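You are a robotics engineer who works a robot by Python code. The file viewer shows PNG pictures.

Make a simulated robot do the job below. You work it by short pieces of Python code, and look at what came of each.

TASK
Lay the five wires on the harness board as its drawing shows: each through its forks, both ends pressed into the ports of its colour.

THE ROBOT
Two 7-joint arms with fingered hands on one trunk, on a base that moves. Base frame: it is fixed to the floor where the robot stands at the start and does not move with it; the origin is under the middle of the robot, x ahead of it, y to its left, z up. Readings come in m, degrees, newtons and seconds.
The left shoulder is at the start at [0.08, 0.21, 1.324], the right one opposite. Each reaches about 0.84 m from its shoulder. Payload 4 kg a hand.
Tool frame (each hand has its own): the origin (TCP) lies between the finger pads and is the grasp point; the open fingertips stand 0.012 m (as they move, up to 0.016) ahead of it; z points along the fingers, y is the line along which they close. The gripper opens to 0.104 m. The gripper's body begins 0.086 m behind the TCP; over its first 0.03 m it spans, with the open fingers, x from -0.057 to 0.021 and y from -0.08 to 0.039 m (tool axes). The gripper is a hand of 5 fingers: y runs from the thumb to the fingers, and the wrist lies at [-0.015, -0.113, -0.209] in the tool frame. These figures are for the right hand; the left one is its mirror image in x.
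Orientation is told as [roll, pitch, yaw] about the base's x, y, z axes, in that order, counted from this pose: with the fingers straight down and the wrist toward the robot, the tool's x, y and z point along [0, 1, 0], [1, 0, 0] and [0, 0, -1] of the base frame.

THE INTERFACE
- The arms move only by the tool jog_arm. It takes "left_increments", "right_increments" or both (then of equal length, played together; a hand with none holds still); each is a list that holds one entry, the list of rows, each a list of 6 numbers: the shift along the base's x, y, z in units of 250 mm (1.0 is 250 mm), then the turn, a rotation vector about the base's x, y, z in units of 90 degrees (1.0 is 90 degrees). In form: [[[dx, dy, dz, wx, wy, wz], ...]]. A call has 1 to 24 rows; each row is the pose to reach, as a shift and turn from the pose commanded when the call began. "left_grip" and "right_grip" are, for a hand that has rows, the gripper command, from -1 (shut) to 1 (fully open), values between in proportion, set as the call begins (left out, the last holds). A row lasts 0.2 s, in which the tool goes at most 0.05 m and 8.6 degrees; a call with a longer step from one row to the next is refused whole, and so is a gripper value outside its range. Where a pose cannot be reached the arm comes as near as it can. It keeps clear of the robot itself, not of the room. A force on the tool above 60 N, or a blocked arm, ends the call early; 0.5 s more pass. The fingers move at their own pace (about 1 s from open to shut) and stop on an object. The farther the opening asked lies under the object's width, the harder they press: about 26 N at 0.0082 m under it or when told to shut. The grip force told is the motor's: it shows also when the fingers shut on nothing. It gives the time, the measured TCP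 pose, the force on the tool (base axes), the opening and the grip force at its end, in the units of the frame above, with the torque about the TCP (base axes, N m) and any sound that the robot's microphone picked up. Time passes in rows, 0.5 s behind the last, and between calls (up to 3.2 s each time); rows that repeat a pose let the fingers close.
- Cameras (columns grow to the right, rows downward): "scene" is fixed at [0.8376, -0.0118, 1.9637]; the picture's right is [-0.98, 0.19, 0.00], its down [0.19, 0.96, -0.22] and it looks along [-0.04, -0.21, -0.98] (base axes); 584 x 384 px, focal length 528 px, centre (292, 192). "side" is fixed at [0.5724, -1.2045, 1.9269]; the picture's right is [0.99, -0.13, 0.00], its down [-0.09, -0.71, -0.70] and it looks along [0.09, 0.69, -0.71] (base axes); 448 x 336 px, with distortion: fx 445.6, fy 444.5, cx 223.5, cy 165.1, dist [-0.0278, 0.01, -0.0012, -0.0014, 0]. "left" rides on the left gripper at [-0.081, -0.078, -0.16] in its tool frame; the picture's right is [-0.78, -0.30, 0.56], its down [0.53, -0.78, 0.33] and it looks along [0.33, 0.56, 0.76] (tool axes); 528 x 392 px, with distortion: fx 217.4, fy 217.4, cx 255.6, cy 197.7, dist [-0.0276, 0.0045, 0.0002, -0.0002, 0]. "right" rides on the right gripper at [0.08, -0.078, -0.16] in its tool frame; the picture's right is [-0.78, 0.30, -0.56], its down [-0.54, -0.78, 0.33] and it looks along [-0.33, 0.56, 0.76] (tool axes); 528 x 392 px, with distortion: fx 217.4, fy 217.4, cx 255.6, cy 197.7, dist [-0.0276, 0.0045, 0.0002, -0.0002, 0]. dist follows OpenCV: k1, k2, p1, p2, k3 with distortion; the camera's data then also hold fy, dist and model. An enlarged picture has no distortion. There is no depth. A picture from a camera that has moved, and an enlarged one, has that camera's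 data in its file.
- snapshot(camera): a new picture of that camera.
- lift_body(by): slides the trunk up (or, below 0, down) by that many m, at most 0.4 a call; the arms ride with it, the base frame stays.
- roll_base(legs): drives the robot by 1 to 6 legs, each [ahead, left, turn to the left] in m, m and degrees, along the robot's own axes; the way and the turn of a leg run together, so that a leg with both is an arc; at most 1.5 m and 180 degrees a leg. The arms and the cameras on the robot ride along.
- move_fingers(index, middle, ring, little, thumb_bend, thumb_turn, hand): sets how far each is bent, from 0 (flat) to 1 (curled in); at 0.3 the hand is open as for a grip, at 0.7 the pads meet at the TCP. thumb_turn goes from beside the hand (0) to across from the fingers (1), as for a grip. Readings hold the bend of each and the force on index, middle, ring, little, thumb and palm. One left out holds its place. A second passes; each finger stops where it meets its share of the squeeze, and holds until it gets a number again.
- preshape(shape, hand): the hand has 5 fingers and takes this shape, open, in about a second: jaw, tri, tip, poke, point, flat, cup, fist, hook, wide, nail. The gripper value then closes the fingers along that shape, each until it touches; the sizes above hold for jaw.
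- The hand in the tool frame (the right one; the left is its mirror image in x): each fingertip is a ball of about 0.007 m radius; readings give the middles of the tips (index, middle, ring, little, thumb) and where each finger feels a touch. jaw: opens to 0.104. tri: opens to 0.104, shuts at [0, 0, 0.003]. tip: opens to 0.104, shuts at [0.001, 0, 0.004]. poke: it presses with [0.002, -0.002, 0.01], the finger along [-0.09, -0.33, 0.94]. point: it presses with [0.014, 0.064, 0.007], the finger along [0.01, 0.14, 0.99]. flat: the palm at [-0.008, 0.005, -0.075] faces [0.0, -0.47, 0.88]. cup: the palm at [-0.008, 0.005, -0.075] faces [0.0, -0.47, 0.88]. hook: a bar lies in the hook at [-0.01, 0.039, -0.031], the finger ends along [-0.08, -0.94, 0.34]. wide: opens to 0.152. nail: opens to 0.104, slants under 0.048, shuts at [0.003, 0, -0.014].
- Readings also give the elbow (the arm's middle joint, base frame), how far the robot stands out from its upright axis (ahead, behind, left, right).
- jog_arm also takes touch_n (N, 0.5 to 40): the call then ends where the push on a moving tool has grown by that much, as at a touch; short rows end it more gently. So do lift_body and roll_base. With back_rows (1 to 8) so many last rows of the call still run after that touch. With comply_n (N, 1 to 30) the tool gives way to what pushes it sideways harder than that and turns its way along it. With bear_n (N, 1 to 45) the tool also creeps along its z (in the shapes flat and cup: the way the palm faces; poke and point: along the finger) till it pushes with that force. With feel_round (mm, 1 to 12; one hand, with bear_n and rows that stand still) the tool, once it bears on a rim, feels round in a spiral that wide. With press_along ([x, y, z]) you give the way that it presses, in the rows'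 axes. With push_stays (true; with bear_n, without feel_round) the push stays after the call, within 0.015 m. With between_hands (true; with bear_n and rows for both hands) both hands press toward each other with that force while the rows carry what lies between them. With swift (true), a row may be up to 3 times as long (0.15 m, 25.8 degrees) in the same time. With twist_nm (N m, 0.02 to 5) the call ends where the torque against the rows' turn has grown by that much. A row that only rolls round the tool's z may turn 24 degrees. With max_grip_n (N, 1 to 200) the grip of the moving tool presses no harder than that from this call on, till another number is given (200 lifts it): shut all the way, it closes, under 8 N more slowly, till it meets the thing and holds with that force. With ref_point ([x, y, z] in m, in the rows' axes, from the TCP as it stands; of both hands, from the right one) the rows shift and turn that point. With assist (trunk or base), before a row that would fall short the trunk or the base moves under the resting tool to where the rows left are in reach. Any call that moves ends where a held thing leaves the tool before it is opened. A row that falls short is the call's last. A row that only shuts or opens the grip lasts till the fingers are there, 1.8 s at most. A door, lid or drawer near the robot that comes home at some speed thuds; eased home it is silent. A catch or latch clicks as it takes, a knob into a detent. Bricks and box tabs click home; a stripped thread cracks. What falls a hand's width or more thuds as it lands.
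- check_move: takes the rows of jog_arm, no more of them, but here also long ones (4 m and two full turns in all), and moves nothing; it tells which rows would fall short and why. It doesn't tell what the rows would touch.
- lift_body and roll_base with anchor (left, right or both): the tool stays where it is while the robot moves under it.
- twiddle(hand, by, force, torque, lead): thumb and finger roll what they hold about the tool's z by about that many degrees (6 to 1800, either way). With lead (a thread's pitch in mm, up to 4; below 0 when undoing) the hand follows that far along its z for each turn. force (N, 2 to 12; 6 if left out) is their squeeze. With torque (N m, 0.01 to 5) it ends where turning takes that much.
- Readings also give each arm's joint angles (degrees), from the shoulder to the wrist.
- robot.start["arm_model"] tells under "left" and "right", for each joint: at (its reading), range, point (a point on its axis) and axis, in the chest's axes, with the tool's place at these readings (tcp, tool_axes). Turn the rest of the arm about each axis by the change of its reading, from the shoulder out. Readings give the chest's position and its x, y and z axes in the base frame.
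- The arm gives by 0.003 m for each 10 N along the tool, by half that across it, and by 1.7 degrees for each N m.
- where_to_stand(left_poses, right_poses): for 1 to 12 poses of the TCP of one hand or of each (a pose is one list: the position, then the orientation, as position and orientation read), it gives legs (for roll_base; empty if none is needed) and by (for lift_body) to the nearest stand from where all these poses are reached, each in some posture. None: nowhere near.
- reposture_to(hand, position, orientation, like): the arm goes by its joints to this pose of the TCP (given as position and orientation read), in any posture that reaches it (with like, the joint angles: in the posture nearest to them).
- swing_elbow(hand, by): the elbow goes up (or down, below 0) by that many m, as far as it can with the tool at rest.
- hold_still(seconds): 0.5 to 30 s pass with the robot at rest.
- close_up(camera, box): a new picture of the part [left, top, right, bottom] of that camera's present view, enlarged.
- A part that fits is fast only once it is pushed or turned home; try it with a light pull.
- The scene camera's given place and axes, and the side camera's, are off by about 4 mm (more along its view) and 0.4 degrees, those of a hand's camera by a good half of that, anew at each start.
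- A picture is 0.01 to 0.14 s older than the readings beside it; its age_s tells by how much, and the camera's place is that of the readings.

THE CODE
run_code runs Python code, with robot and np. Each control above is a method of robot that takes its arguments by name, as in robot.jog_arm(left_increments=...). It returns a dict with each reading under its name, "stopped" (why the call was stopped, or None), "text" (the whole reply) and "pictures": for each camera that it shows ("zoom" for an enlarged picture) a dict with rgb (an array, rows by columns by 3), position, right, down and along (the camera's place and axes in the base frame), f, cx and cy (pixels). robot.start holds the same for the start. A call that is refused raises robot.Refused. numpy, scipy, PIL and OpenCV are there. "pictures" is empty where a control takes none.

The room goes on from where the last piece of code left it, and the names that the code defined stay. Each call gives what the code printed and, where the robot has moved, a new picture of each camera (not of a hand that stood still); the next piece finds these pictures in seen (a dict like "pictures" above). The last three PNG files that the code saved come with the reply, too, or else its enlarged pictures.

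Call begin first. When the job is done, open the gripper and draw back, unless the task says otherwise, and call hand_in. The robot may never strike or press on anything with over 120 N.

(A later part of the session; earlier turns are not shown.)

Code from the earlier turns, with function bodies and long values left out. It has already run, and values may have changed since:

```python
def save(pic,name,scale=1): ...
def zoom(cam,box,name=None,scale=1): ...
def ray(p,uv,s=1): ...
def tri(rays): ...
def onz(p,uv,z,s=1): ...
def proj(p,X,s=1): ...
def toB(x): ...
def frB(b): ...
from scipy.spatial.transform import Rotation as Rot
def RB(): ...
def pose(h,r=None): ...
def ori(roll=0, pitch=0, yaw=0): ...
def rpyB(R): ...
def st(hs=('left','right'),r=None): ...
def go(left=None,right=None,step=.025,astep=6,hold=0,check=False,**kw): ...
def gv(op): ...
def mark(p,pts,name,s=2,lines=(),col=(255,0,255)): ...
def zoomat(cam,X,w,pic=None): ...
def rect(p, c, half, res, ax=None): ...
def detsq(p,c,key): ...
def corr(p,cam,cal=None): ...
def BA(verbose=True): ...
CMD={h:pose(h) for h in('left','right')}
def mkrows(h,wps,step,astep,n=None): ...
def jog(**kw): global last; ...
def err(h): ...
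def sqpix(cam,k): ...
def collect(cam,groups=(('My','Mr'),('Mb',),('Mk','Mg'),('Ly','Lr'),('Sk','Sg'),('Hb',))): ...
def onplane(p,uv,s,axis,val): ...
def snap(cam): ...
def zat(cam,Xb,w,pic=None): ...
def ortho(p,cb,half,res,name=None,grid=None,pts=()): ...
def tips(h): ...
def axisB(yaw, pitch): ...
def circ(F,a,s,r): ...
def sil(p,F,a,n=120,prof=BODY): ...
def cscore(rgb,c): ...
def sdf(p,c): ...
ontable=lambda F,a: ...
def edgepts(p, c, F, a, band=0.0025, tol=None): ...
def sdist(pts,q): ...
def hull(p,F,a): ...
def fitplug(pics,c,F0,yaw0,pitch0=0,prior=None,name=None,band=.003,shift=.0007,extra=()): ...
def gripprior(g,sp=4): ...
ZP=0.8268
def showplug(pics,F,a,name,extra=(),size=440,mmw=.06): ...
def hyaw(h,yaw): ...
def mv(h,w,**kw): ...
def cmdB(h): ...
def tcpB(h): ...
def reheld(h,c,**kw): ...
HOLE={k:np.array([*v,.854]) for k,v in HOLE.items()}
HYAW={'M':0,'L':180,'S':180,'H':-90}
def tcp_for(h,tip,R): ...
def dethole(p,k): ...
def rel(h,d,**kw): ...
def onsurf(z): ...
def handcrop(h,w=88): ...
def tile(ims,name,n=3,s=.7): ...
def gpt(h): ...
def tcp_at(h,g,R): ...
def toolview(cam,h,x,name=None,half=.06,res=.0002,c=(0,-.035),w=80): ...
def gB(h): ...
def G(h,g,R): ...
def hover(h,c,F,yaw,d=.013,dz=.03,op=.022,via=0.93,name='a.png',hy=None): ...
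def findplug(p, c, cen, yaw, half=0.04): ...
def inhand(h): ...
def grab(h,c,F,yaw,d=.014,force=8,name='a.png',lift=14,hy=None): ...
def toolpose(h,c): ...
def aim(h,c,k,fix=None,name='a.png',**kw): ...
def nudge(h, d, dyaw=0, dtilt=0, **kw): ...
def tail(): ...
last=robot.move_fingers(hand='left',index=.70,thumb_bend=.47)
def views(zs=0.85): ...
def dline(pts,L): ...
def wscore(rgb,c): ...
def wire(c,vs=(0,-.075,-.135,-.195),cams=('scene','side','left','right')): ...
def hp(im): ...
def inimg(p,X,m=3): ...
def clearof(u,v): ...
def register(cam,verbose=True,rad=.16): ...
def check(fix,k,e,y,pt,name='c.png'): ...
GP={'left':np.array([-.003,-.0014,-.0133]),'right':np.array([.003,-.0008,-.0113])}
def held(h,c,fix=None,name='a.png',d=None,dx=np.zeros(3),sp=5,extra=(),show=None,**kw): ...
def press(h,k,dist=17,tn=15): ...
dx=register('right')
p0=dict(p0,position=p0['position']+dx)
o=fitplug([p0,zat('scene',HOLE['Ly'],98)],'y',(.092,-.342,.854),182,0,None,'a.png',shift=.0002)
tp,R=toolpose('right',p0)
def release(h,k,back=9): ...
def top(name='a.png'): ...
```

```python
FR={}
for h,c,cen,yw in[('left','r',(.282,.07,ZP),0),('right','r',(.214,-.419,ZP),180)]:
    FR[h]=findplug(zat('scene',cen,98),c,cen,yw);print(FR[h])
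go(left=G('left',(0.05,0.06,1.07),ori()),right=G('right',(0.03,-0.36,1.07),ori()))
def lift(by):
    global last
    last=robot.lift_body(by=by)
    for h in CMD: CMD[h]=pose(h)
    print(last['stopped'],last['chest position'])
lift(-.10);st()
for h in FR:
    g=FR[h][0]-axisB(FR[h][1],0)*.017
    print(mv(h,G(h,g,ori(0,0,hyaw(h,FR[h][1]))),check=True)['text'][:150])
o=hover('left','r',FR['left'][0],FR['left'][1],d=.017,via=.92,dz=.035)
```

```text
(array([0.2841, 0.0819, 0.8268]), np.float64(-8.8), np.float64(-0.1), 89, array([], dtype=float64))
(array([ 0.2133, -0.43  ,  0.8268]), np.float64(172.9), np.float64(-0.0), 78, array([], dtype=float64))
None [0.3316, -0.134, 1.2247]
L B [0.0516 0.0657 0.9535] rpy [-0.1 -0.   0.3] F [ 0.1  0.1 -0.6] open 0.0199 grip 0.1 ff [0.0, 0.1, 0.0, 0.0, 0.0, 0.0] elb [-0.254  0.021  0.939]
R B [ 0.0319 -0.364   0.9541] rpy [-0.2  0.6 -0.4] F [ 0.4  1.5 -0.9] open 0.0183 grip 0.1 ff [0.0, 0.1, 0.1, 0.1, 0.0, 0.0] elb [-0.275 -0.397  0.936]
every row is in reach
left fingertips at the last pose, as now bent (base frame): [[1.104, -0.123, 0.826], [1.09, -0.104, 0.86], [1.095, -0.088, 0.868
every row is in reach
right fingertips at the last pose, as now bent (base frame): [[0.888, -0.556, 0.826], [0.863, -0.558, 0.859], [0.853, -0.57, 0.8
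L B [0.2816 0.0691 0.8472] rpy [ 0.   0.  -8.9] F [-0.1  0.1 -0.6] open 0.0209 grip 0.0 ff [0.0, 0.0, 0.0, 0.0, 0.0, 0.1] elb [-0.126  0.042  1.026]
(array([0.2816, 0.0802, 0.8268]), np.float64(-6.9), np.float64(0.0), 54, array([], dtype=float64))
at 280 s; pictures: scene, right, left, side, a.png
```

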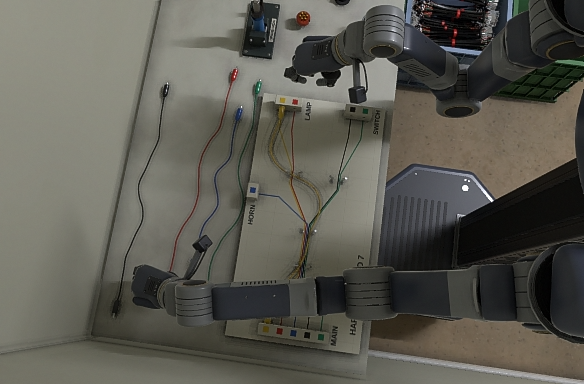

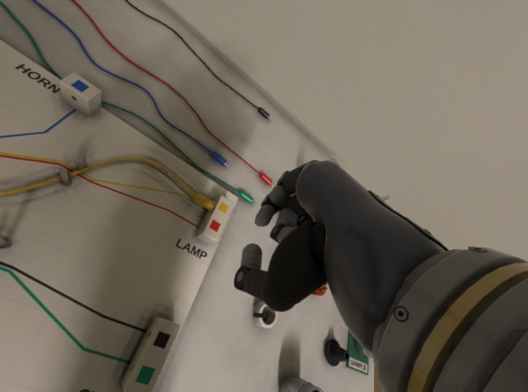

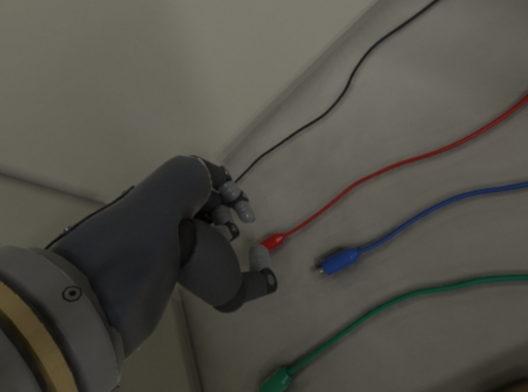

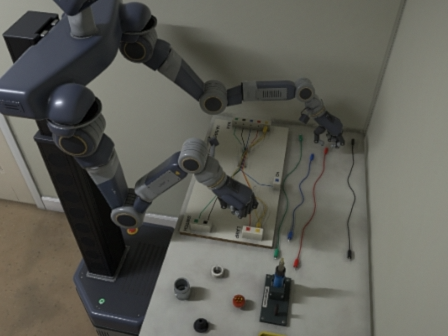

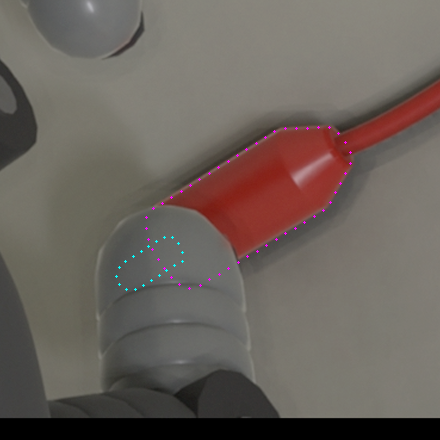

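```python
def grab(h,c,F,yaw,d=.017,force=8,name='a.png',lift=14,hy=None):
    sg=1 if h=='left' else -1
    g=np.array(F)-axisB(yaw,0)*d;R=ori(0,0,hyaw(h,yaw) if hy is None else hy)
    off=(cmdB(h)-tcpB(h))*.7;t=tcp_at(h,g,R)+off
    mv(h,(t+[0,0,.010],R),step=.01)
    mv(h,(t+[0,0,-.006],None),step=.0015,touch_n=2.5);st([h])
    hz=inhand(h)[0][2]-F[2];print('tips above plug centre mm',round(hz*1000,1))
    if hz>.0055 or not last['stopped']: print('bad touch');return False
    for it in range(2):
        p0=zat(h,inhand(h)[0],88);tp,Rr=toolpose(h,p0);Rb=RB().T@Rr;gb=toB(tp+Rr@GP[h])
        a=Rb@np.array([sg,0,0.]);y0=np.degrees(np.arctan2(-a[0],a[1]));zz=gb[2]-.001
        o=fitplug([p0],c,np.r_[(gb+a*d)[:2],zz],y0+(yaw-hyaw(h,yaw)+ (hyaw(h,yaw)-(hyaw(h,yaw) if hy is None else hy))-(yaw-hyaw(h,yaw))),0,onsurf(zz),band=.004)
        ee=o[0]-axisB(o[1],0)*d-gb;et=Rb.T@ee;print('offset tool mm',(et*1000).round(1),'dyaw',round(o[1]-y0,1),'n',o[3])
        if (abs(et[0])<.0009 and abs(et[1])<.002) or it==1 or o[3]<30: break
        rel(h,(0,0,2));rel(h,(ee[0]*1000,ee[1]*1000,0),step=.002);rel(h,(0,0,-7),step=.0015,touch_n=2.5)
    if abs(et[0])>.002 or o[3]<30: showplug([p0],o[0],axisB(o[1],0),name);print('check');return False
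    return shut(h,c,d,force,name,lift)
def shut(h,c,d=.017,force=8,name='a.png',lift=14):
    mv(h,(None,None),bear_n=3,hold=2)
    mv(h,(None,None),bear_n=3,hold=5,**{h+'_grip':-1},max_grip_n=force)
    CMD[h]=(frB([*cmdB(h)[:2],tcpB(h)[2]]),CMD[h][1])
    rel(h,(0,0,lift),step=.005,hold=1);st([h]);print(last.get(h+'_touch'))
    held(h,c,d=d,name=name);return True
_jog=jog
def jog(**kw):
    global last
    last=robot.jog_arm(**kw)
    if last['stopped'] and 'as much as was asked' not in last['stopped']: print('STOPPED',last['stopped'])
    for h in('left','right'):
        if h+'_increments' in kw:
            row=np.array(kw[h+'_increments'][0][-1]);p,R=CMD[h]
            CMD[h]=(p+row[:3]*.25,Rot.from_rotvec(row[3:]*np.pi/2).as_matrix()@R)
            pm,Rm=pose(h)
            if last['stopped']: CMD[h]=(pm,Rm)
            elif np.linalg.norm(pm-CMD[h][0])>.008: print('LAG',h,toB(CMD[h][0]),toB(pm))
    return last
def st(hs=('left','right'),r=None):
    r=r or last
    for h in hs:
        p,R=pose(h,r)
        print(h[0].upper(),'g',toB(p+R@gpt(h)),'rpy',rpyB(R).round(0),'F',(np.array(r[h+'_contact_force'])@RB()).round(1),'open',r[h+'_opening'],'ff',r[h+'_finger forces'],'elb',toB(r[h+'_elbow']).round(2))
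    ex={k:(v[:40]) for k,v in r.items() if k in('stopped','heard') and v}
    if ex: print(ex)
grab('left','r',(o[0]+FR['left'][0])/2,-8)
```

```text
L g [0.2819 0.0627 0.8285] rpy [-0.  0. -8.] F [-0.5  0.2  1.5] open 0.0211 ff [0.8, 0.0, 0.1, 0.0, 0.1, 0.0] elb [-0.13  0.04  1.03]
{'stopped': 'stopped in row 9 (left hand): the force '}
tips above plug centre mm 1.7
offset tool mm [1.9 0.2 1. ] dyaw -0.5 n 66
offset tool mm [0.1 1.1 1. ] dyaw -0.6 n 69
L g [0.2801 0.0653 0.8388] rpy [-0.  0. -8.] F [-0.2 -0.1 -0.6] open 0.0061 ff [6.9, 0.1, 0.0, 0.1, 6.8, 0.1] elb [-0.13  0.04  1.03]
[[-0.0036, 0.0044, -0.0135], None, None, None, [-0.0029, -0.0068, -0.015]]
held left F [0.2833 0.0827 0.8371] yaw -10.8 pitch -1.5 n 79 [] tool F [ 13.8  -1.2 -12.5] tip [ 23.5  -0.7 -12.3] tcp-cmd [-0.1  0.3 -2.5]
at 290 s; pictures: scene, left, side, a.png
```

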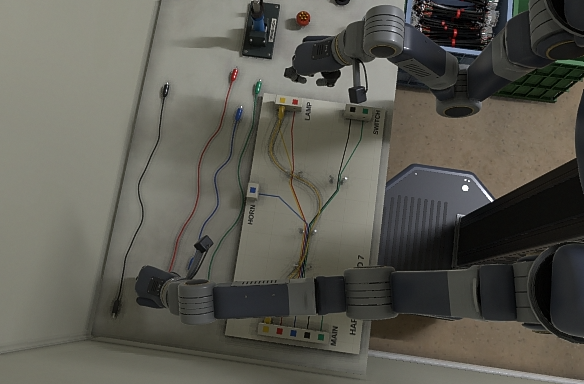

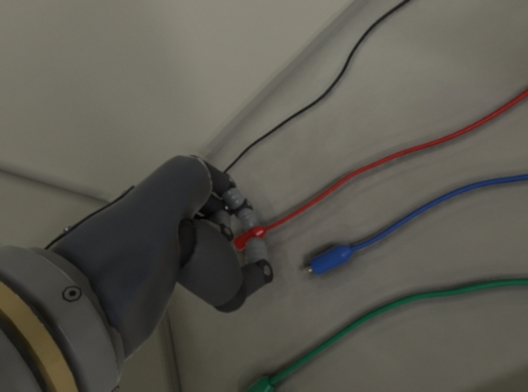

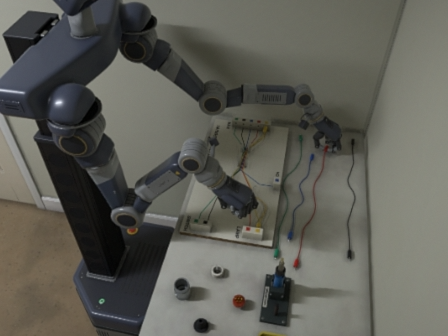

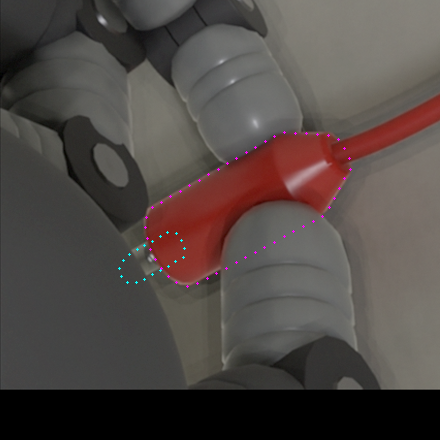

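```python
mv('left',G('left',(0.275,0.10,0.86),ori(0,0,-4)),step=.008,hold=2)
F=findplug(zat('scene',(.215,-.39,ZP),98),'r',(.215,-.39,ZP),180,half=.05);print(F)
o=hover('right','r',F[0],F[1],d=.017,via=.93,dz=.035)
```

```text
(array([ 0.2179, -0.3971,  0.8268]), np.float64(173.2), np.float64(-0.0), 75, array([], dtype=float64))
R g [ 0.2191 -0.3815  0.8629] rpy [ 0. -0. -7.] F [-0.1 -0.4  0.7] open 0.0222 ff [0.0, 0.0, 0.0, 0.0, 0.0, 0.0] elb [-0.19 -0.4   0.97]
(array([ 0.2175, -0.3967,  0.8268]), np.float64(171.5), np.float64(0.0), 57, array([], dtype=float64))
at 296 s; pictures: scene, right, left, side, a.png
```

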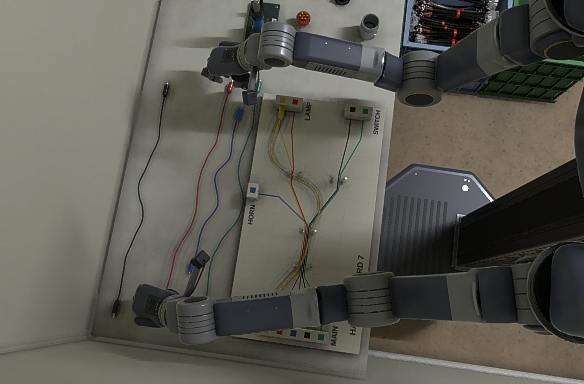

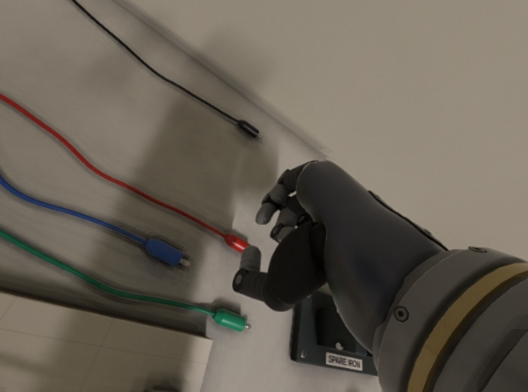

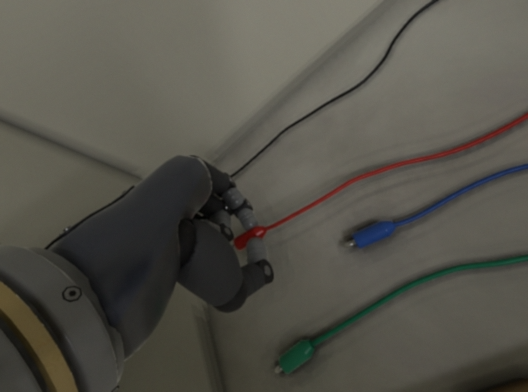

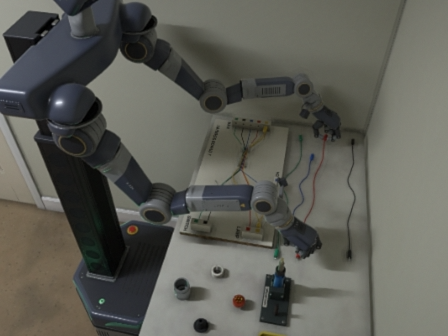

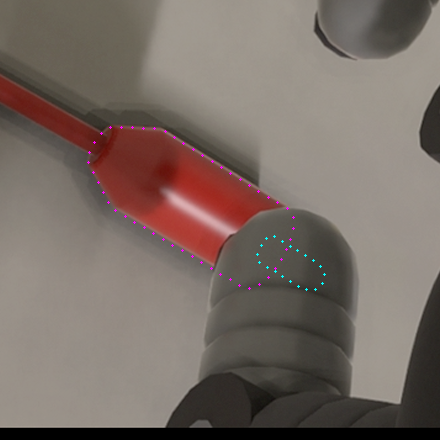

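```python
ok=grab('right','r',o[0],172.5,name='c.png')
if ok:
    go(left=G('left',(0.25,0.095,0.99),ori()),right=G('right',(0.21,-0.375,0.99),ori()),step=.015,hold=1)
    go(left=G('left',(0.0,0.085,0.99),ori()),right=G('right',(0.0,-0.39,0.99),ori()),step=.015,hold=2)
    go(left=G('left',(0.0,0.085,0.94),ori()),right=G('right',(0.0,-0.39,0.96),ori()),step=.012,hold=3);st()
    wire('r',vs=(0,-.075,-.195))
    ortho(zat('scene',(0,-0.12,.89),330),(0.01,-0.12,.89),(.27,.125),.00055,'a.png')
```

```text
R g [ 0.2195 -0.3806  0.828 ] rpy [-0.  0. -8.] F [-0.4  0.3  0.7] open 0.022 ff [1.5, 0.0, 0.0, 0.0, 0.0, 0.0] elb [-0.19 -0.39  0.97]
{'stopped': 'stopped in row 9 (right hand): the force'}
tips above plug centre mm 1.2
offset tool mm [-1.   0.6  1. ] dyaw 0.6 n 85
offset tool mm [ 0.3 -0.2  1. ] dyaw 0.9 n 84
R g [ 0.2193 -0.3801  0.8384] rpy [ 0.  0. -8.] F [-0.3 -0.1 -0.9] open 0.0069 ff [6.2, 0.1, 0.0, 0.0, 6.4, 0.1] elb [-0.19 -0.39  0.97]
[[0.0035, 0.0056, -0.0135], None, None, None, [0.003, -0.007, -0.0152]]
held right F [ 0.2187 -0.3994  0.8376] yaw 175.6 pitch 0.6 n 86 [] tool F [-13.5   0.1 -11.5] tip [-23.3   0.7 -11.6] tcp-cmd [-0.3 -2.1  0. ]
L g [-0.0024  0.0849  0.9386] rpy [-0.  0. -1.] F [ 0.3 -0.4 -0.3] open 0.0063 ff [7.0, 0.1, 0.0, 0.0, 6.9, 0.0] elb [-0.32  0.02  0.93]
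R g [-0.0023 -0.3908  0.9588] rpy [-0. -0. -0.] F [-0.1 -0.8 -0.6] open 0.0068 ff [6.5, 0.0, 0.0, 0.0, 6.5, 0.0] elb [-0.31 -0.4   0.93]
v 0: u 3 h 83 {'scene': 0.5, 'side': 1.0, 'left': 1.0}
v -75: u -8 h 60 {'scene': 1.0, 'side': 1.0, 'left': 1.0}
v -195: u 5 h 68 {'scene': 1.0, 'side': 1.0, 'right': 1.0}
at 313 s; pictures: scene, right, left, side, c.png, a.png
```

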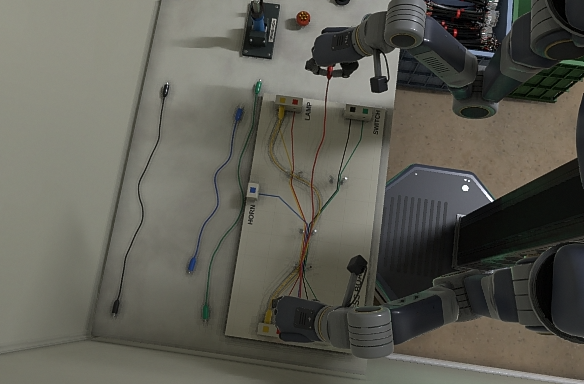

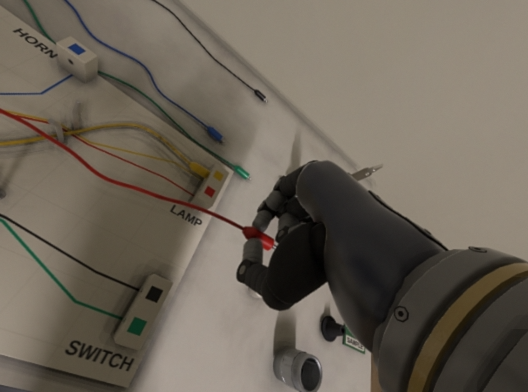

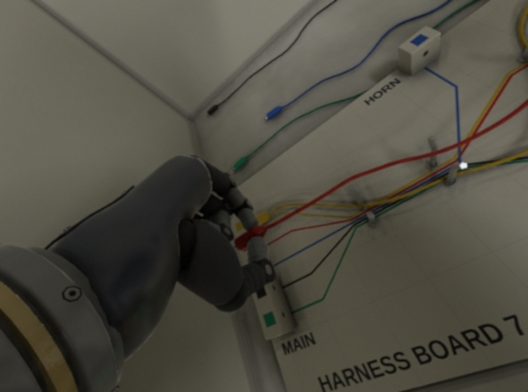

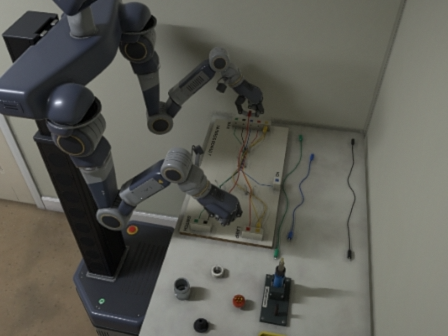

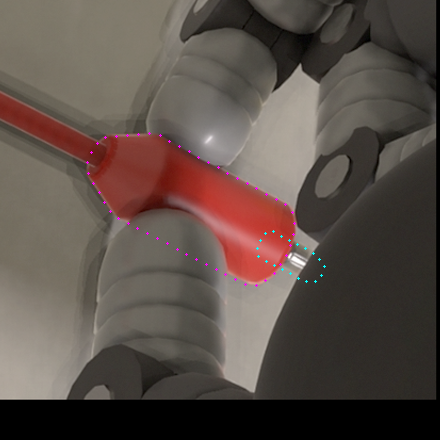

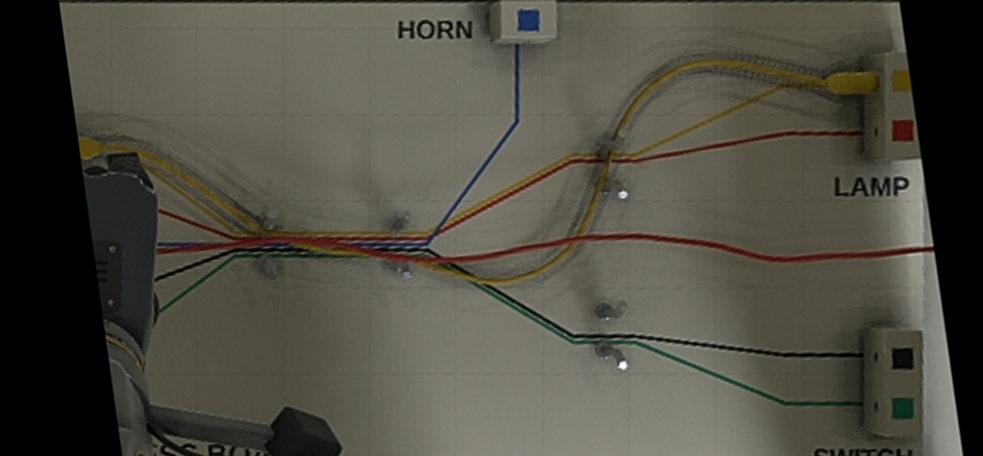

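```python
go(left=G('left',(0.002,0.08,0.905),ori(0,-10,0)),right=G('right',(0.012,-0.395,0.95),ori()),step=.008,hold=1)
go(left=G('left',(0.002,0.08,0.866),ori(0,-27,0)),right=G('right',(0.012,-0.392,0.92),ori()),step=.008,astep=4,hold=2)
wire('r',vs=(0,-.075))
R=ori(0,-27,2);t=tcp_for('left',HOLE['Mr']+[0,-.012,.004],R)
go(left=(t,R),right=G('right',(0.012,-0.37,0.92),ori()),step=.005,hold=2);st()
e,y,pt=aim('left','r','Mr',None,show='side')
ortho(zat('scene',(0,-0.12,.85),330),(0.01,-0.12,.85),(.27,.125),.00055,'b.png');
```

```text
v 0: u 8 h 97 {'scene': 1.0, 'side': 1.0, 'left': 0.0}
v -75: u -2 h 1 {'scene': 1.0, 'side': 1.0, 'left': 1.0}
L g [0.0262 0.0856 0.8595] rpy [  0. -27.   1.] F [-0.8 -0.3 -0.2] open 0.0062 ff [7.0, 0.0, 0.1, 0.0, 6.9, 0.1] elb [-0.44 -0.01  0.94]
R g [ 0.0107 -0.3697  0.9174] rpy [-0. -0. -0.] F [-0.6  0.4 -1.1] open 0.0068 ff [6.7, 0.0, 0.0, 0.0, 6.7, 0.0] elb [-0.33 -0.4   0.92]
reg left [-0.35  0.52 -1.06] sd [0.13 0.13 0.14] ['Mk', 'Mkh', 'Mg', 'Mgh'] 0.3 77 patch med 0.14
held left F [0.0264 0.1014 0.857 ] yaw -1.3 pitch -1.0 n 84 [] tool F [ 13.2  -1.5 -12.4] tip [ 23.   -1.3 -12. ] tcp-cmd [-1.4 -1.4 -0.8]
hole - tip mm [ 1.4 13.8 -2.8]
at 318 s; pictures: scene, right, left, side, a.png, b.png
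```

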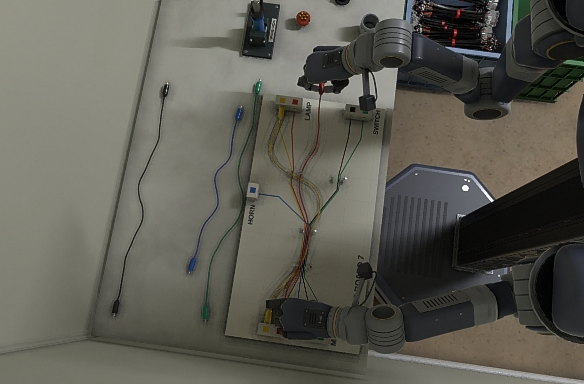

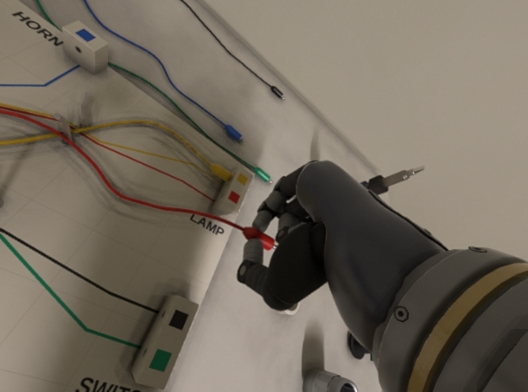

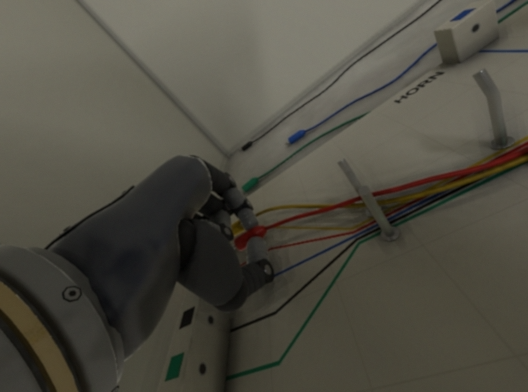

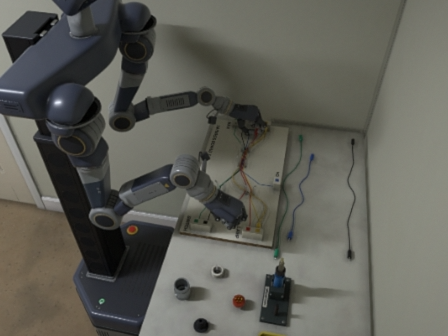

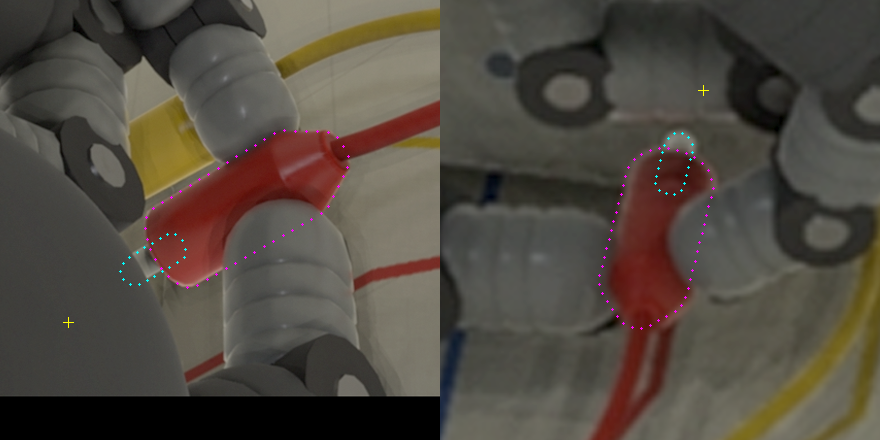

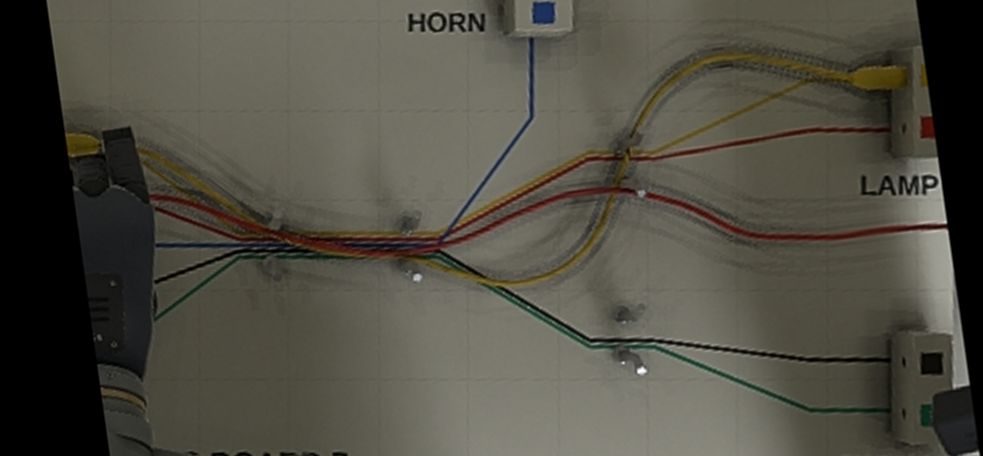

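```python
def dock(h,c,k,e,y,pt,fix=None,show=None):
    a=axisB(HYAW[k[0]],0)
    for it in range(4):
        ax=e@a;lat=e-a*ax;dy=(HYAW[k[0]]-y+180)%360-180
        if np.linalg.norm(lat)<.0006 and ax<.0045: break
        gain=.85 if it==0 else .7
        nudge(h,(lat*gain+a*max(0,ax-.003))*1000,dyaw=np.clip(dy,-4,4)*.7 if it==0 else 0,dtilt=np.clip(-pt,-3,3)*.6 if it==0 else 0,step=.002,astep=1.5,hold=1,touch_n=4)
        if last['stopped']: st([h]);aim(h,c,k,fix,show=show);print('touched early');return
        e,y,pt=aim(h,c,k,fix,name=None)
    st([h]);ax=e@a;lat=e-a*ax
    if np.linalg.norm(lat)>.001: print('not aligned');return
    rel(h,(lat*.5+a*(ax+.007))*1000,step=.001,touch_n=3);st([h])
    return aim(h,c,k,fix,show=show)
_register=register
def register(cam,verbose=False,rad=.16): return _register(cam,verbose,rad)
o=dock('left','r','Mr',e,y,pt,show='side')
```

```text
held left F [0.0276 0.1123 0.8546] yaw -0.4 pitch 0.4 n 85 [] tool F [ 13.6  -1.5 -12.6] tip [ 23.4  -1.1 -12.4] tcp-cmd [-1.4 -1.7 -0.9]
hole - tip mm [ 0.3  2.9 -0.7]
held left F [0.0285 0.1122 0.8542] yaw -0.5 pitch 0.4 n 84 [] tool F [ 13.6  -1.5 -12.6] tip [ 23.4  -1.1 -12.4] tcp-cmd [-0.8 -1.8 -0.8]
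hole - tip mm [-0.6  3.  -0.3]
held left F [0.0284 0.1122 0.8543] yaw -0.4 pitch 0.5 n 82 [] tool F [ 13.6  -1.5 -12.6] tip [ 23.4  -1.1 -12.4] tcp-cmd [-0.5 -1.8 -0.6]
hole - tip mm [-0.5  3.  -0.3]
held left F [0.0272 0.1132 0.8534] yaw -0.3 pitch 0.4 n 81 [] tool F [ 13.6  -1.5 -12.7] tip [ 23.4  -1.1 -12.4] tcp-cmd [-1.2 -0.8 -1.2]
hole - tip mm [0.7 2.  0.5]
L g [0.0277 0.0974 0.8553] rpy [  1. -27.   2.] F [-0.7  1.2  0.6] open 0.0064 ff [7.3, 0.1, 0.1, 0.1, 7.3, 0.0] elb [-0.44 -0.01  0.94]
L g [0.0284 0.1013 0.8589] rpy [  1. -27.   2.] F [-0.  -1.2 -0.7] open 0.0064 ff [7.5, 0.1, 0.1, 0.0, 7.2, 0.0] elb [-0.44 -0.01  0.94]
{'stopped': 'stopped in row 9 (left hand): the force '}
held left F [0.028  0.1171 0.8543] yaw -0.3 pitch -2.0 n 85 [] tool F [ 13.2  -1.9 -12. ] tip [ 23.   -1.7 -11.4] tcp-cmd [ 0.4 -0.3 -1.9]
hole - tip mm [-0.1 -1.9  0. ]
at 324 s; pictures: scene, left, side, a.png
```

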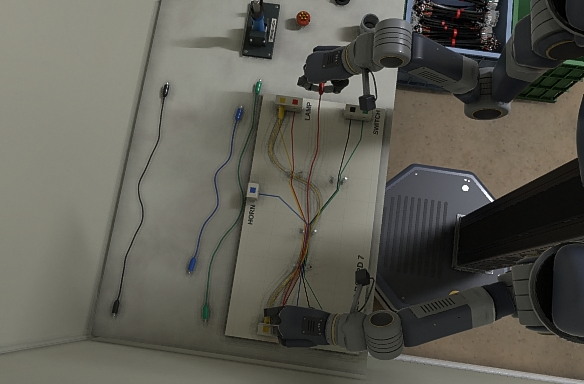

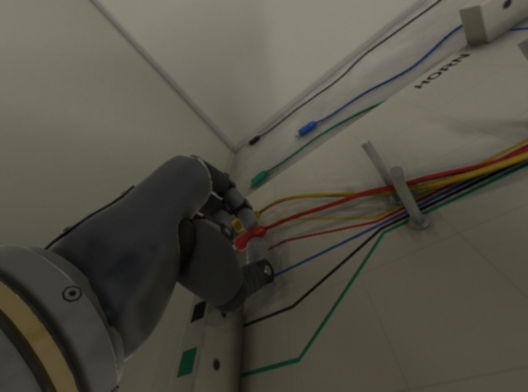

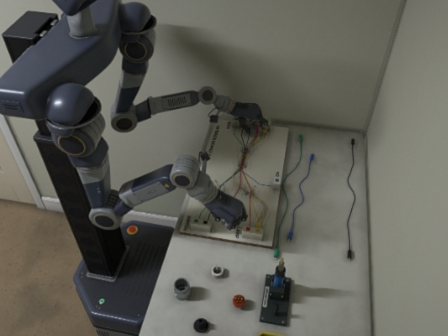

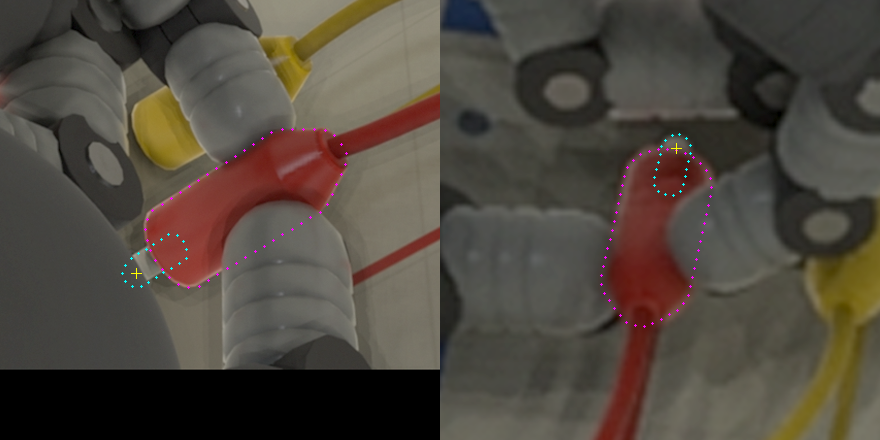

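```python
def press(h,k,dist=19,tn=17):
    a=axisB(HYAW[k[0]],0)
    rel(h,(0,0,0),**{h+'_grip':-1},max_grip_n=18,hold=2)
    rel(h,a*dist,step=.001,touch_n=tn);st([h]);return last.get('heard')
press('left','Mr')
e,y,pt=aim('left','r','Mr',None,show='side')
```

```text
LAG left [0.0353 0.1237 0.8462] [0.0357 0.1147 0.8437]
L g [0.0288 0.1114 0.8564] rpy [  1. -27.   2.] F [ -1.1 -16.1   0.6] open 0.0057 ff [17.0, 0.1, 0.0, 0.0, 18.2, 0.1] elb [-0.43 -0.01  0.93]
{'heard': 'snap'}
held left F [0.0286 0.1249 0.8539] yaw 2.4 pitch -0.6 n 81 [] tool F [ 11.6  -2.2 -12.9] tip [ 21.4  -2.3 -12.7] tcp-cmd [  1.4 -10.1  -2.9]
hole - tip mm [-0.2 -9.7  0.2]
at 330 s; pictures: scene, left, side, a.png
```

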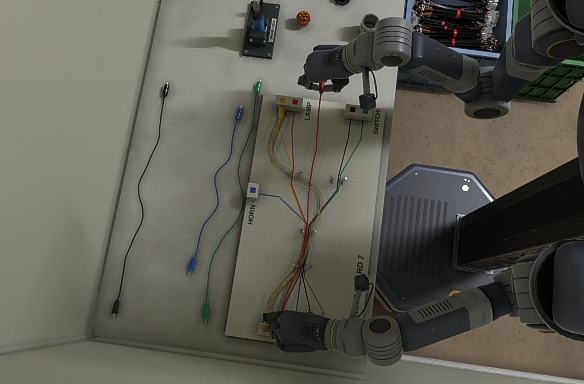

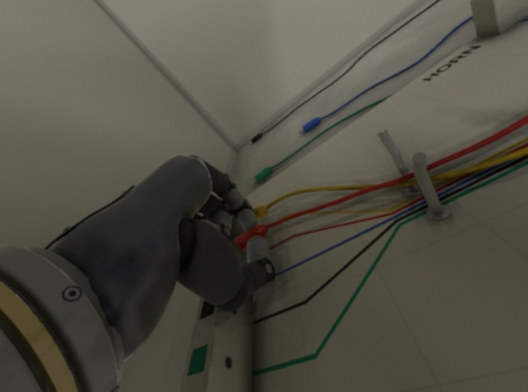

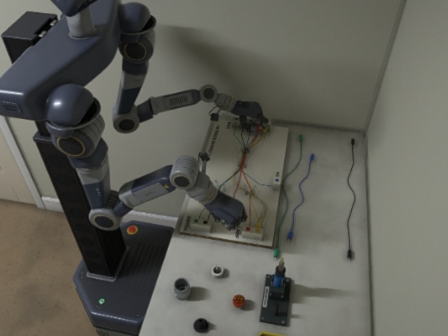

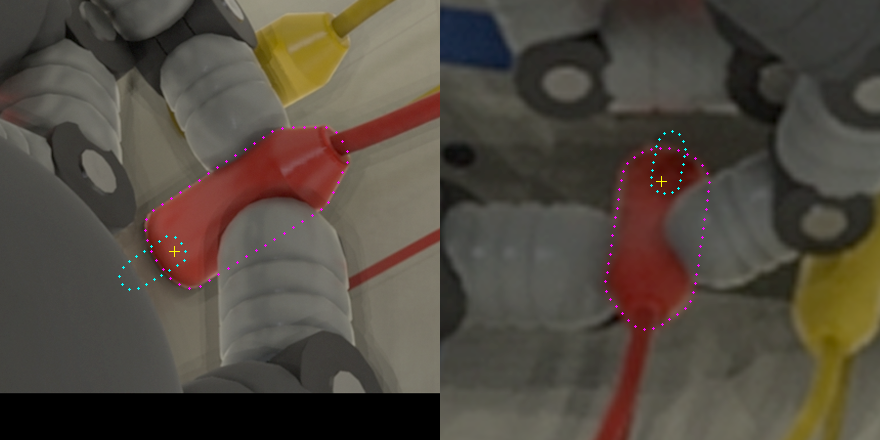

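```python
release('left','Mr',back=11)
mv('left',[G('left',(0.01,0.095,.93),ori(0,-20,0)),G('left',(0.0,0.06,.97),ori(0,0,-22))],step=.015)
mv('right',[G('right',(0.005,-0.345,0.96),ori()),G('right',(0.005,-0.305,1.01),ori())],step=.012,hold=2);st()
wire('r');views()
```

```text
axial -3.5
axial 0.0
axial 1.9
axial 6.4
L g [0.0277 0.1083 0.856 ] rpy [  1. -27.   2.] F [-0.3 -0.2  1.5] open 0.0181 ff [0.3, 0.1, 0.0, 0.1, 0.8, 0.0] elb [-0.43 -0.    0.94]
L g [0.0223 0.1035 0.9031] rpy [  1. -27.   2.] F [ 0.6 -0.1 -0.5] open 0.0181 ff [0.0, 0.0, 0.1, 0.0, 0.0, 0.1] elb [-0.43 -0.01  0.94]
L g [-0.0003  0.0603  0.9676] rpy [  0.  -0. -22.] F [-0.2 -0.5 -0.2] open 0.0181 ff [0.0, 0.0, 0.0, 0.0, 0.0, 0.0] elb [-0.27  0.03  0.93]
R g [ 0.0044 -0.3051  1.0094] rpy [-0. -0. -0.] F [ 0.7  0.2 -0.4] open 0.0068 ff [7.1, 0.0, 0.0, 0.0, 7.2, 0.1] elb [-0.25 -0.38  0.95]
v 0: u 7 h 15 {'scene': 1.0, 'side': 0.5, 'left': 1.0}
v -75: u -6 h 2 {'scene': 1.0, 'side': 0.0, 'left': 1.0, 'right': 1.0}
v -135: u 12 h 23 {'scene': 1.0, 'side': 0.0, 'left': 1.0, 'right': 1.0}
v -195: u 6 h 72 {'scene': 1.0, 'side': 0.0, 'left': 1.0, 'right': 1.0}
at 343 s; pictures: scene, right, left, side, a.png, b.png
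```

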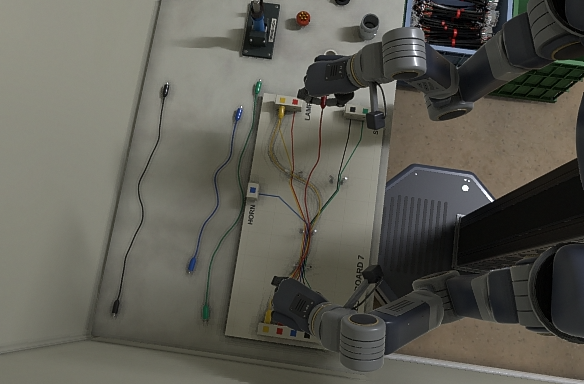

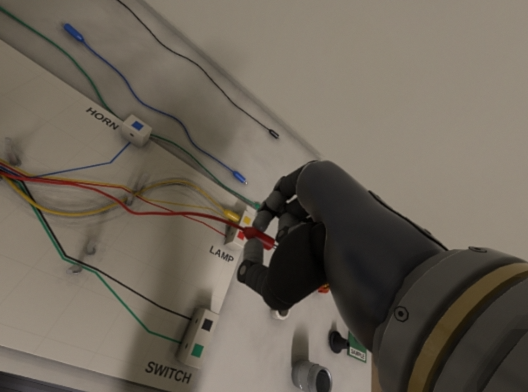

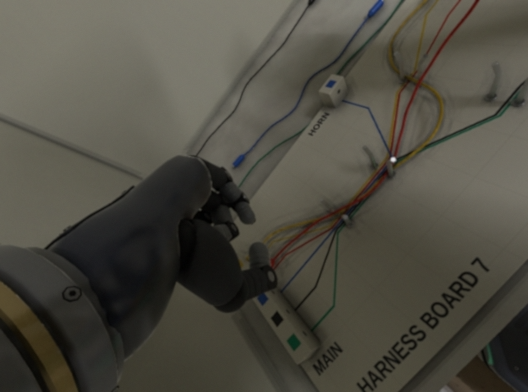

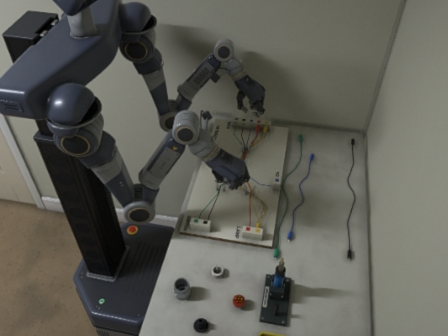

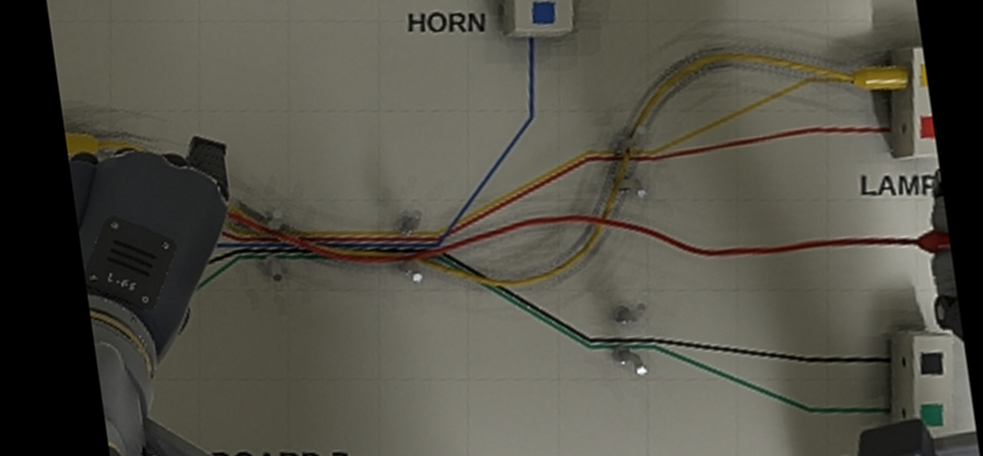

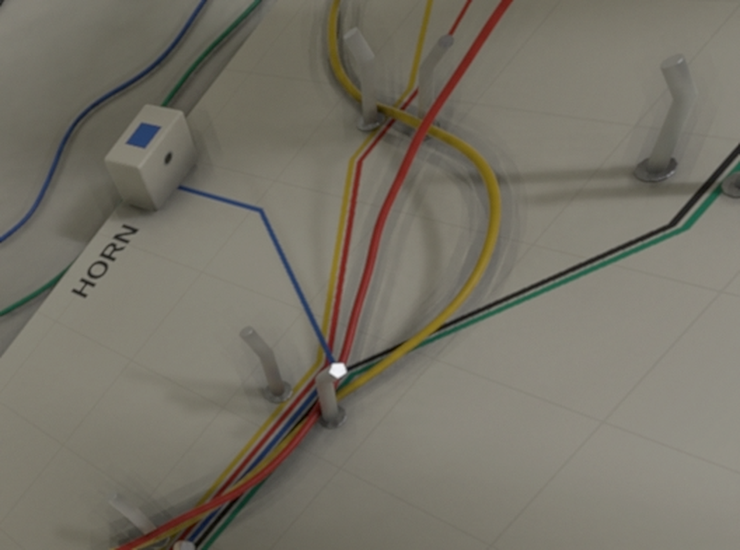

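```python
mv('right',[G('right',(0.075,-0.298,1.01),ori(0,0,8))],step=.01,hold=3)
w=wire('r',vs=(-.075,-.195),cams=('scene','left','right'))
du=(0.045-w[1][0])*1.7
if w[1][2]>.885 and abs(du)<.03:
    mv('right',[G('right',(0.082+du,-0.318,0.975),ori(0,0,8))],step=.008,hold=3)
    w=wire('r',vs=(-.075,-.195),cams=('scene','left','right'))
views()
```

```text
v -75: u -6 h 4 {'scene': 1.0, 'left': 1.0}
v -195: u 40 h 79 {'scene': 1.0, 'left': 1.0, 'right': 1.0}
v -75: u -6 h 4 {'scene': 1.0, 'left': 1.0}
v -195: u 46 h 54 {'scene': 0.5, 'left': 1.0, 'right': 1.0}
at 348 s; pictures: scene, right, side, a.png, b.png
```

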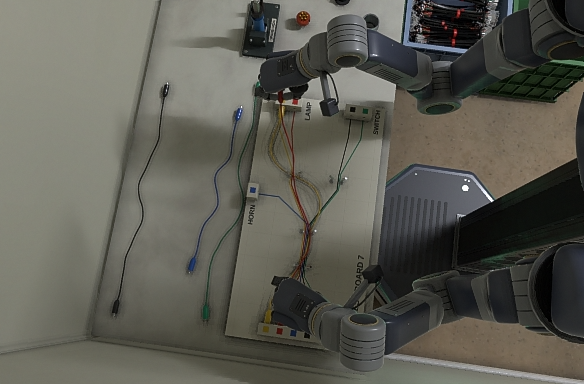

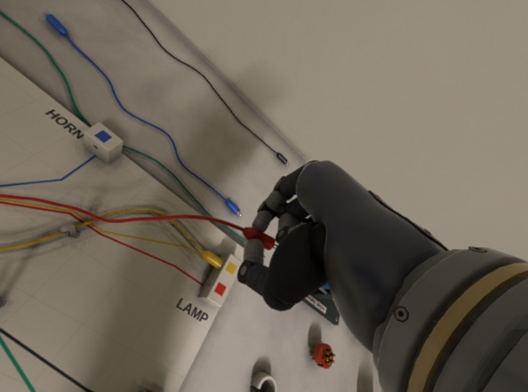

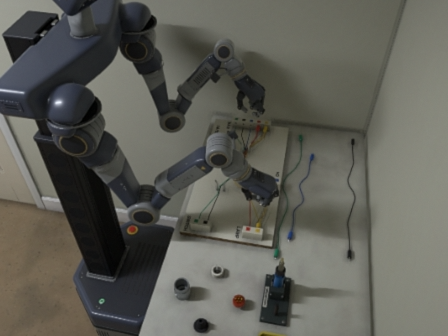

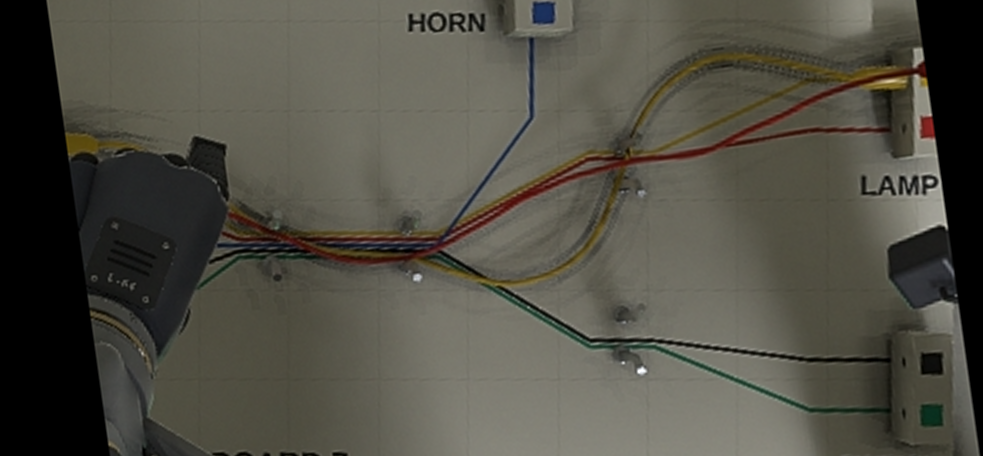

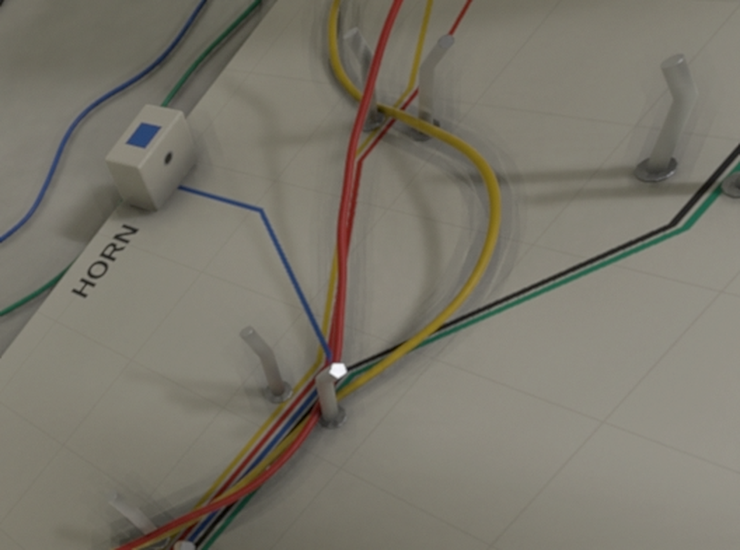

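```python
mv('right',[G('right',(0.094,-0.338,0.94),ori(0,0,8)),G('right',(0.094,-0.345,0.905),ori(0,0,5))],step=.008,hold=2)
w=wire('r',vs=(-.195,),cams=('scene','left','right'))
R=ori(0,-27,-2);t=tcp_for('right',HOLE['Lr']+[0,.012,.005],R)
mv('right',[G('right',(0.07,-0.305,0.89),ori(0,-22,0)),(t,R)],step=.007,astep=4,hold=2);st(['right'])
wire('r',vs=(0,-.075,-.195),cams=('scene','left','right'))
ortho(zat('scene',(0,-0.12,.85),330),(0.01,-0.12,.85),(.27,.125),.00055,'b.png');
e,y,pt=aim('right','r','Lr','scene')
```

```text
v -195: u 48 h 9 {'scene': 0.5, 'left': 1.0}
R g [ 0.0616 -0.3073  0.8606] rpy [ -0. -27.  -2.] F [-1.5 -0.1  0.5] open 0.0067 ff [6.7, 0.0, 0.0, 0.0, 6.6, 0.1] elb [-0.41 -0.42  0.93]
v 0: u -9 h 82 {'scene': 1.0, 'left': 0.0}
v -75: u -3 h 1 {'scene': 1.0, 'left': 1.0}
v -195: u 52 h 8 {'scene': 1.0, 'left': 1.0, 'right': 1.0}
held right F [ 0.0634 -0.3238  0.8582] yaw -176.6 pitch 2.6 n 107 [ 0.14 -0.11] tool F [-13.4   0.9 -11.4] tip [-23.1   1.9 -11.3] tcp-cmd [-1.1 -0.8 -0.7]
hole - tip mm [  0.  -11.4  -4.7]
at 353 s; pictures: scene, right, side, b.png, a.png
```

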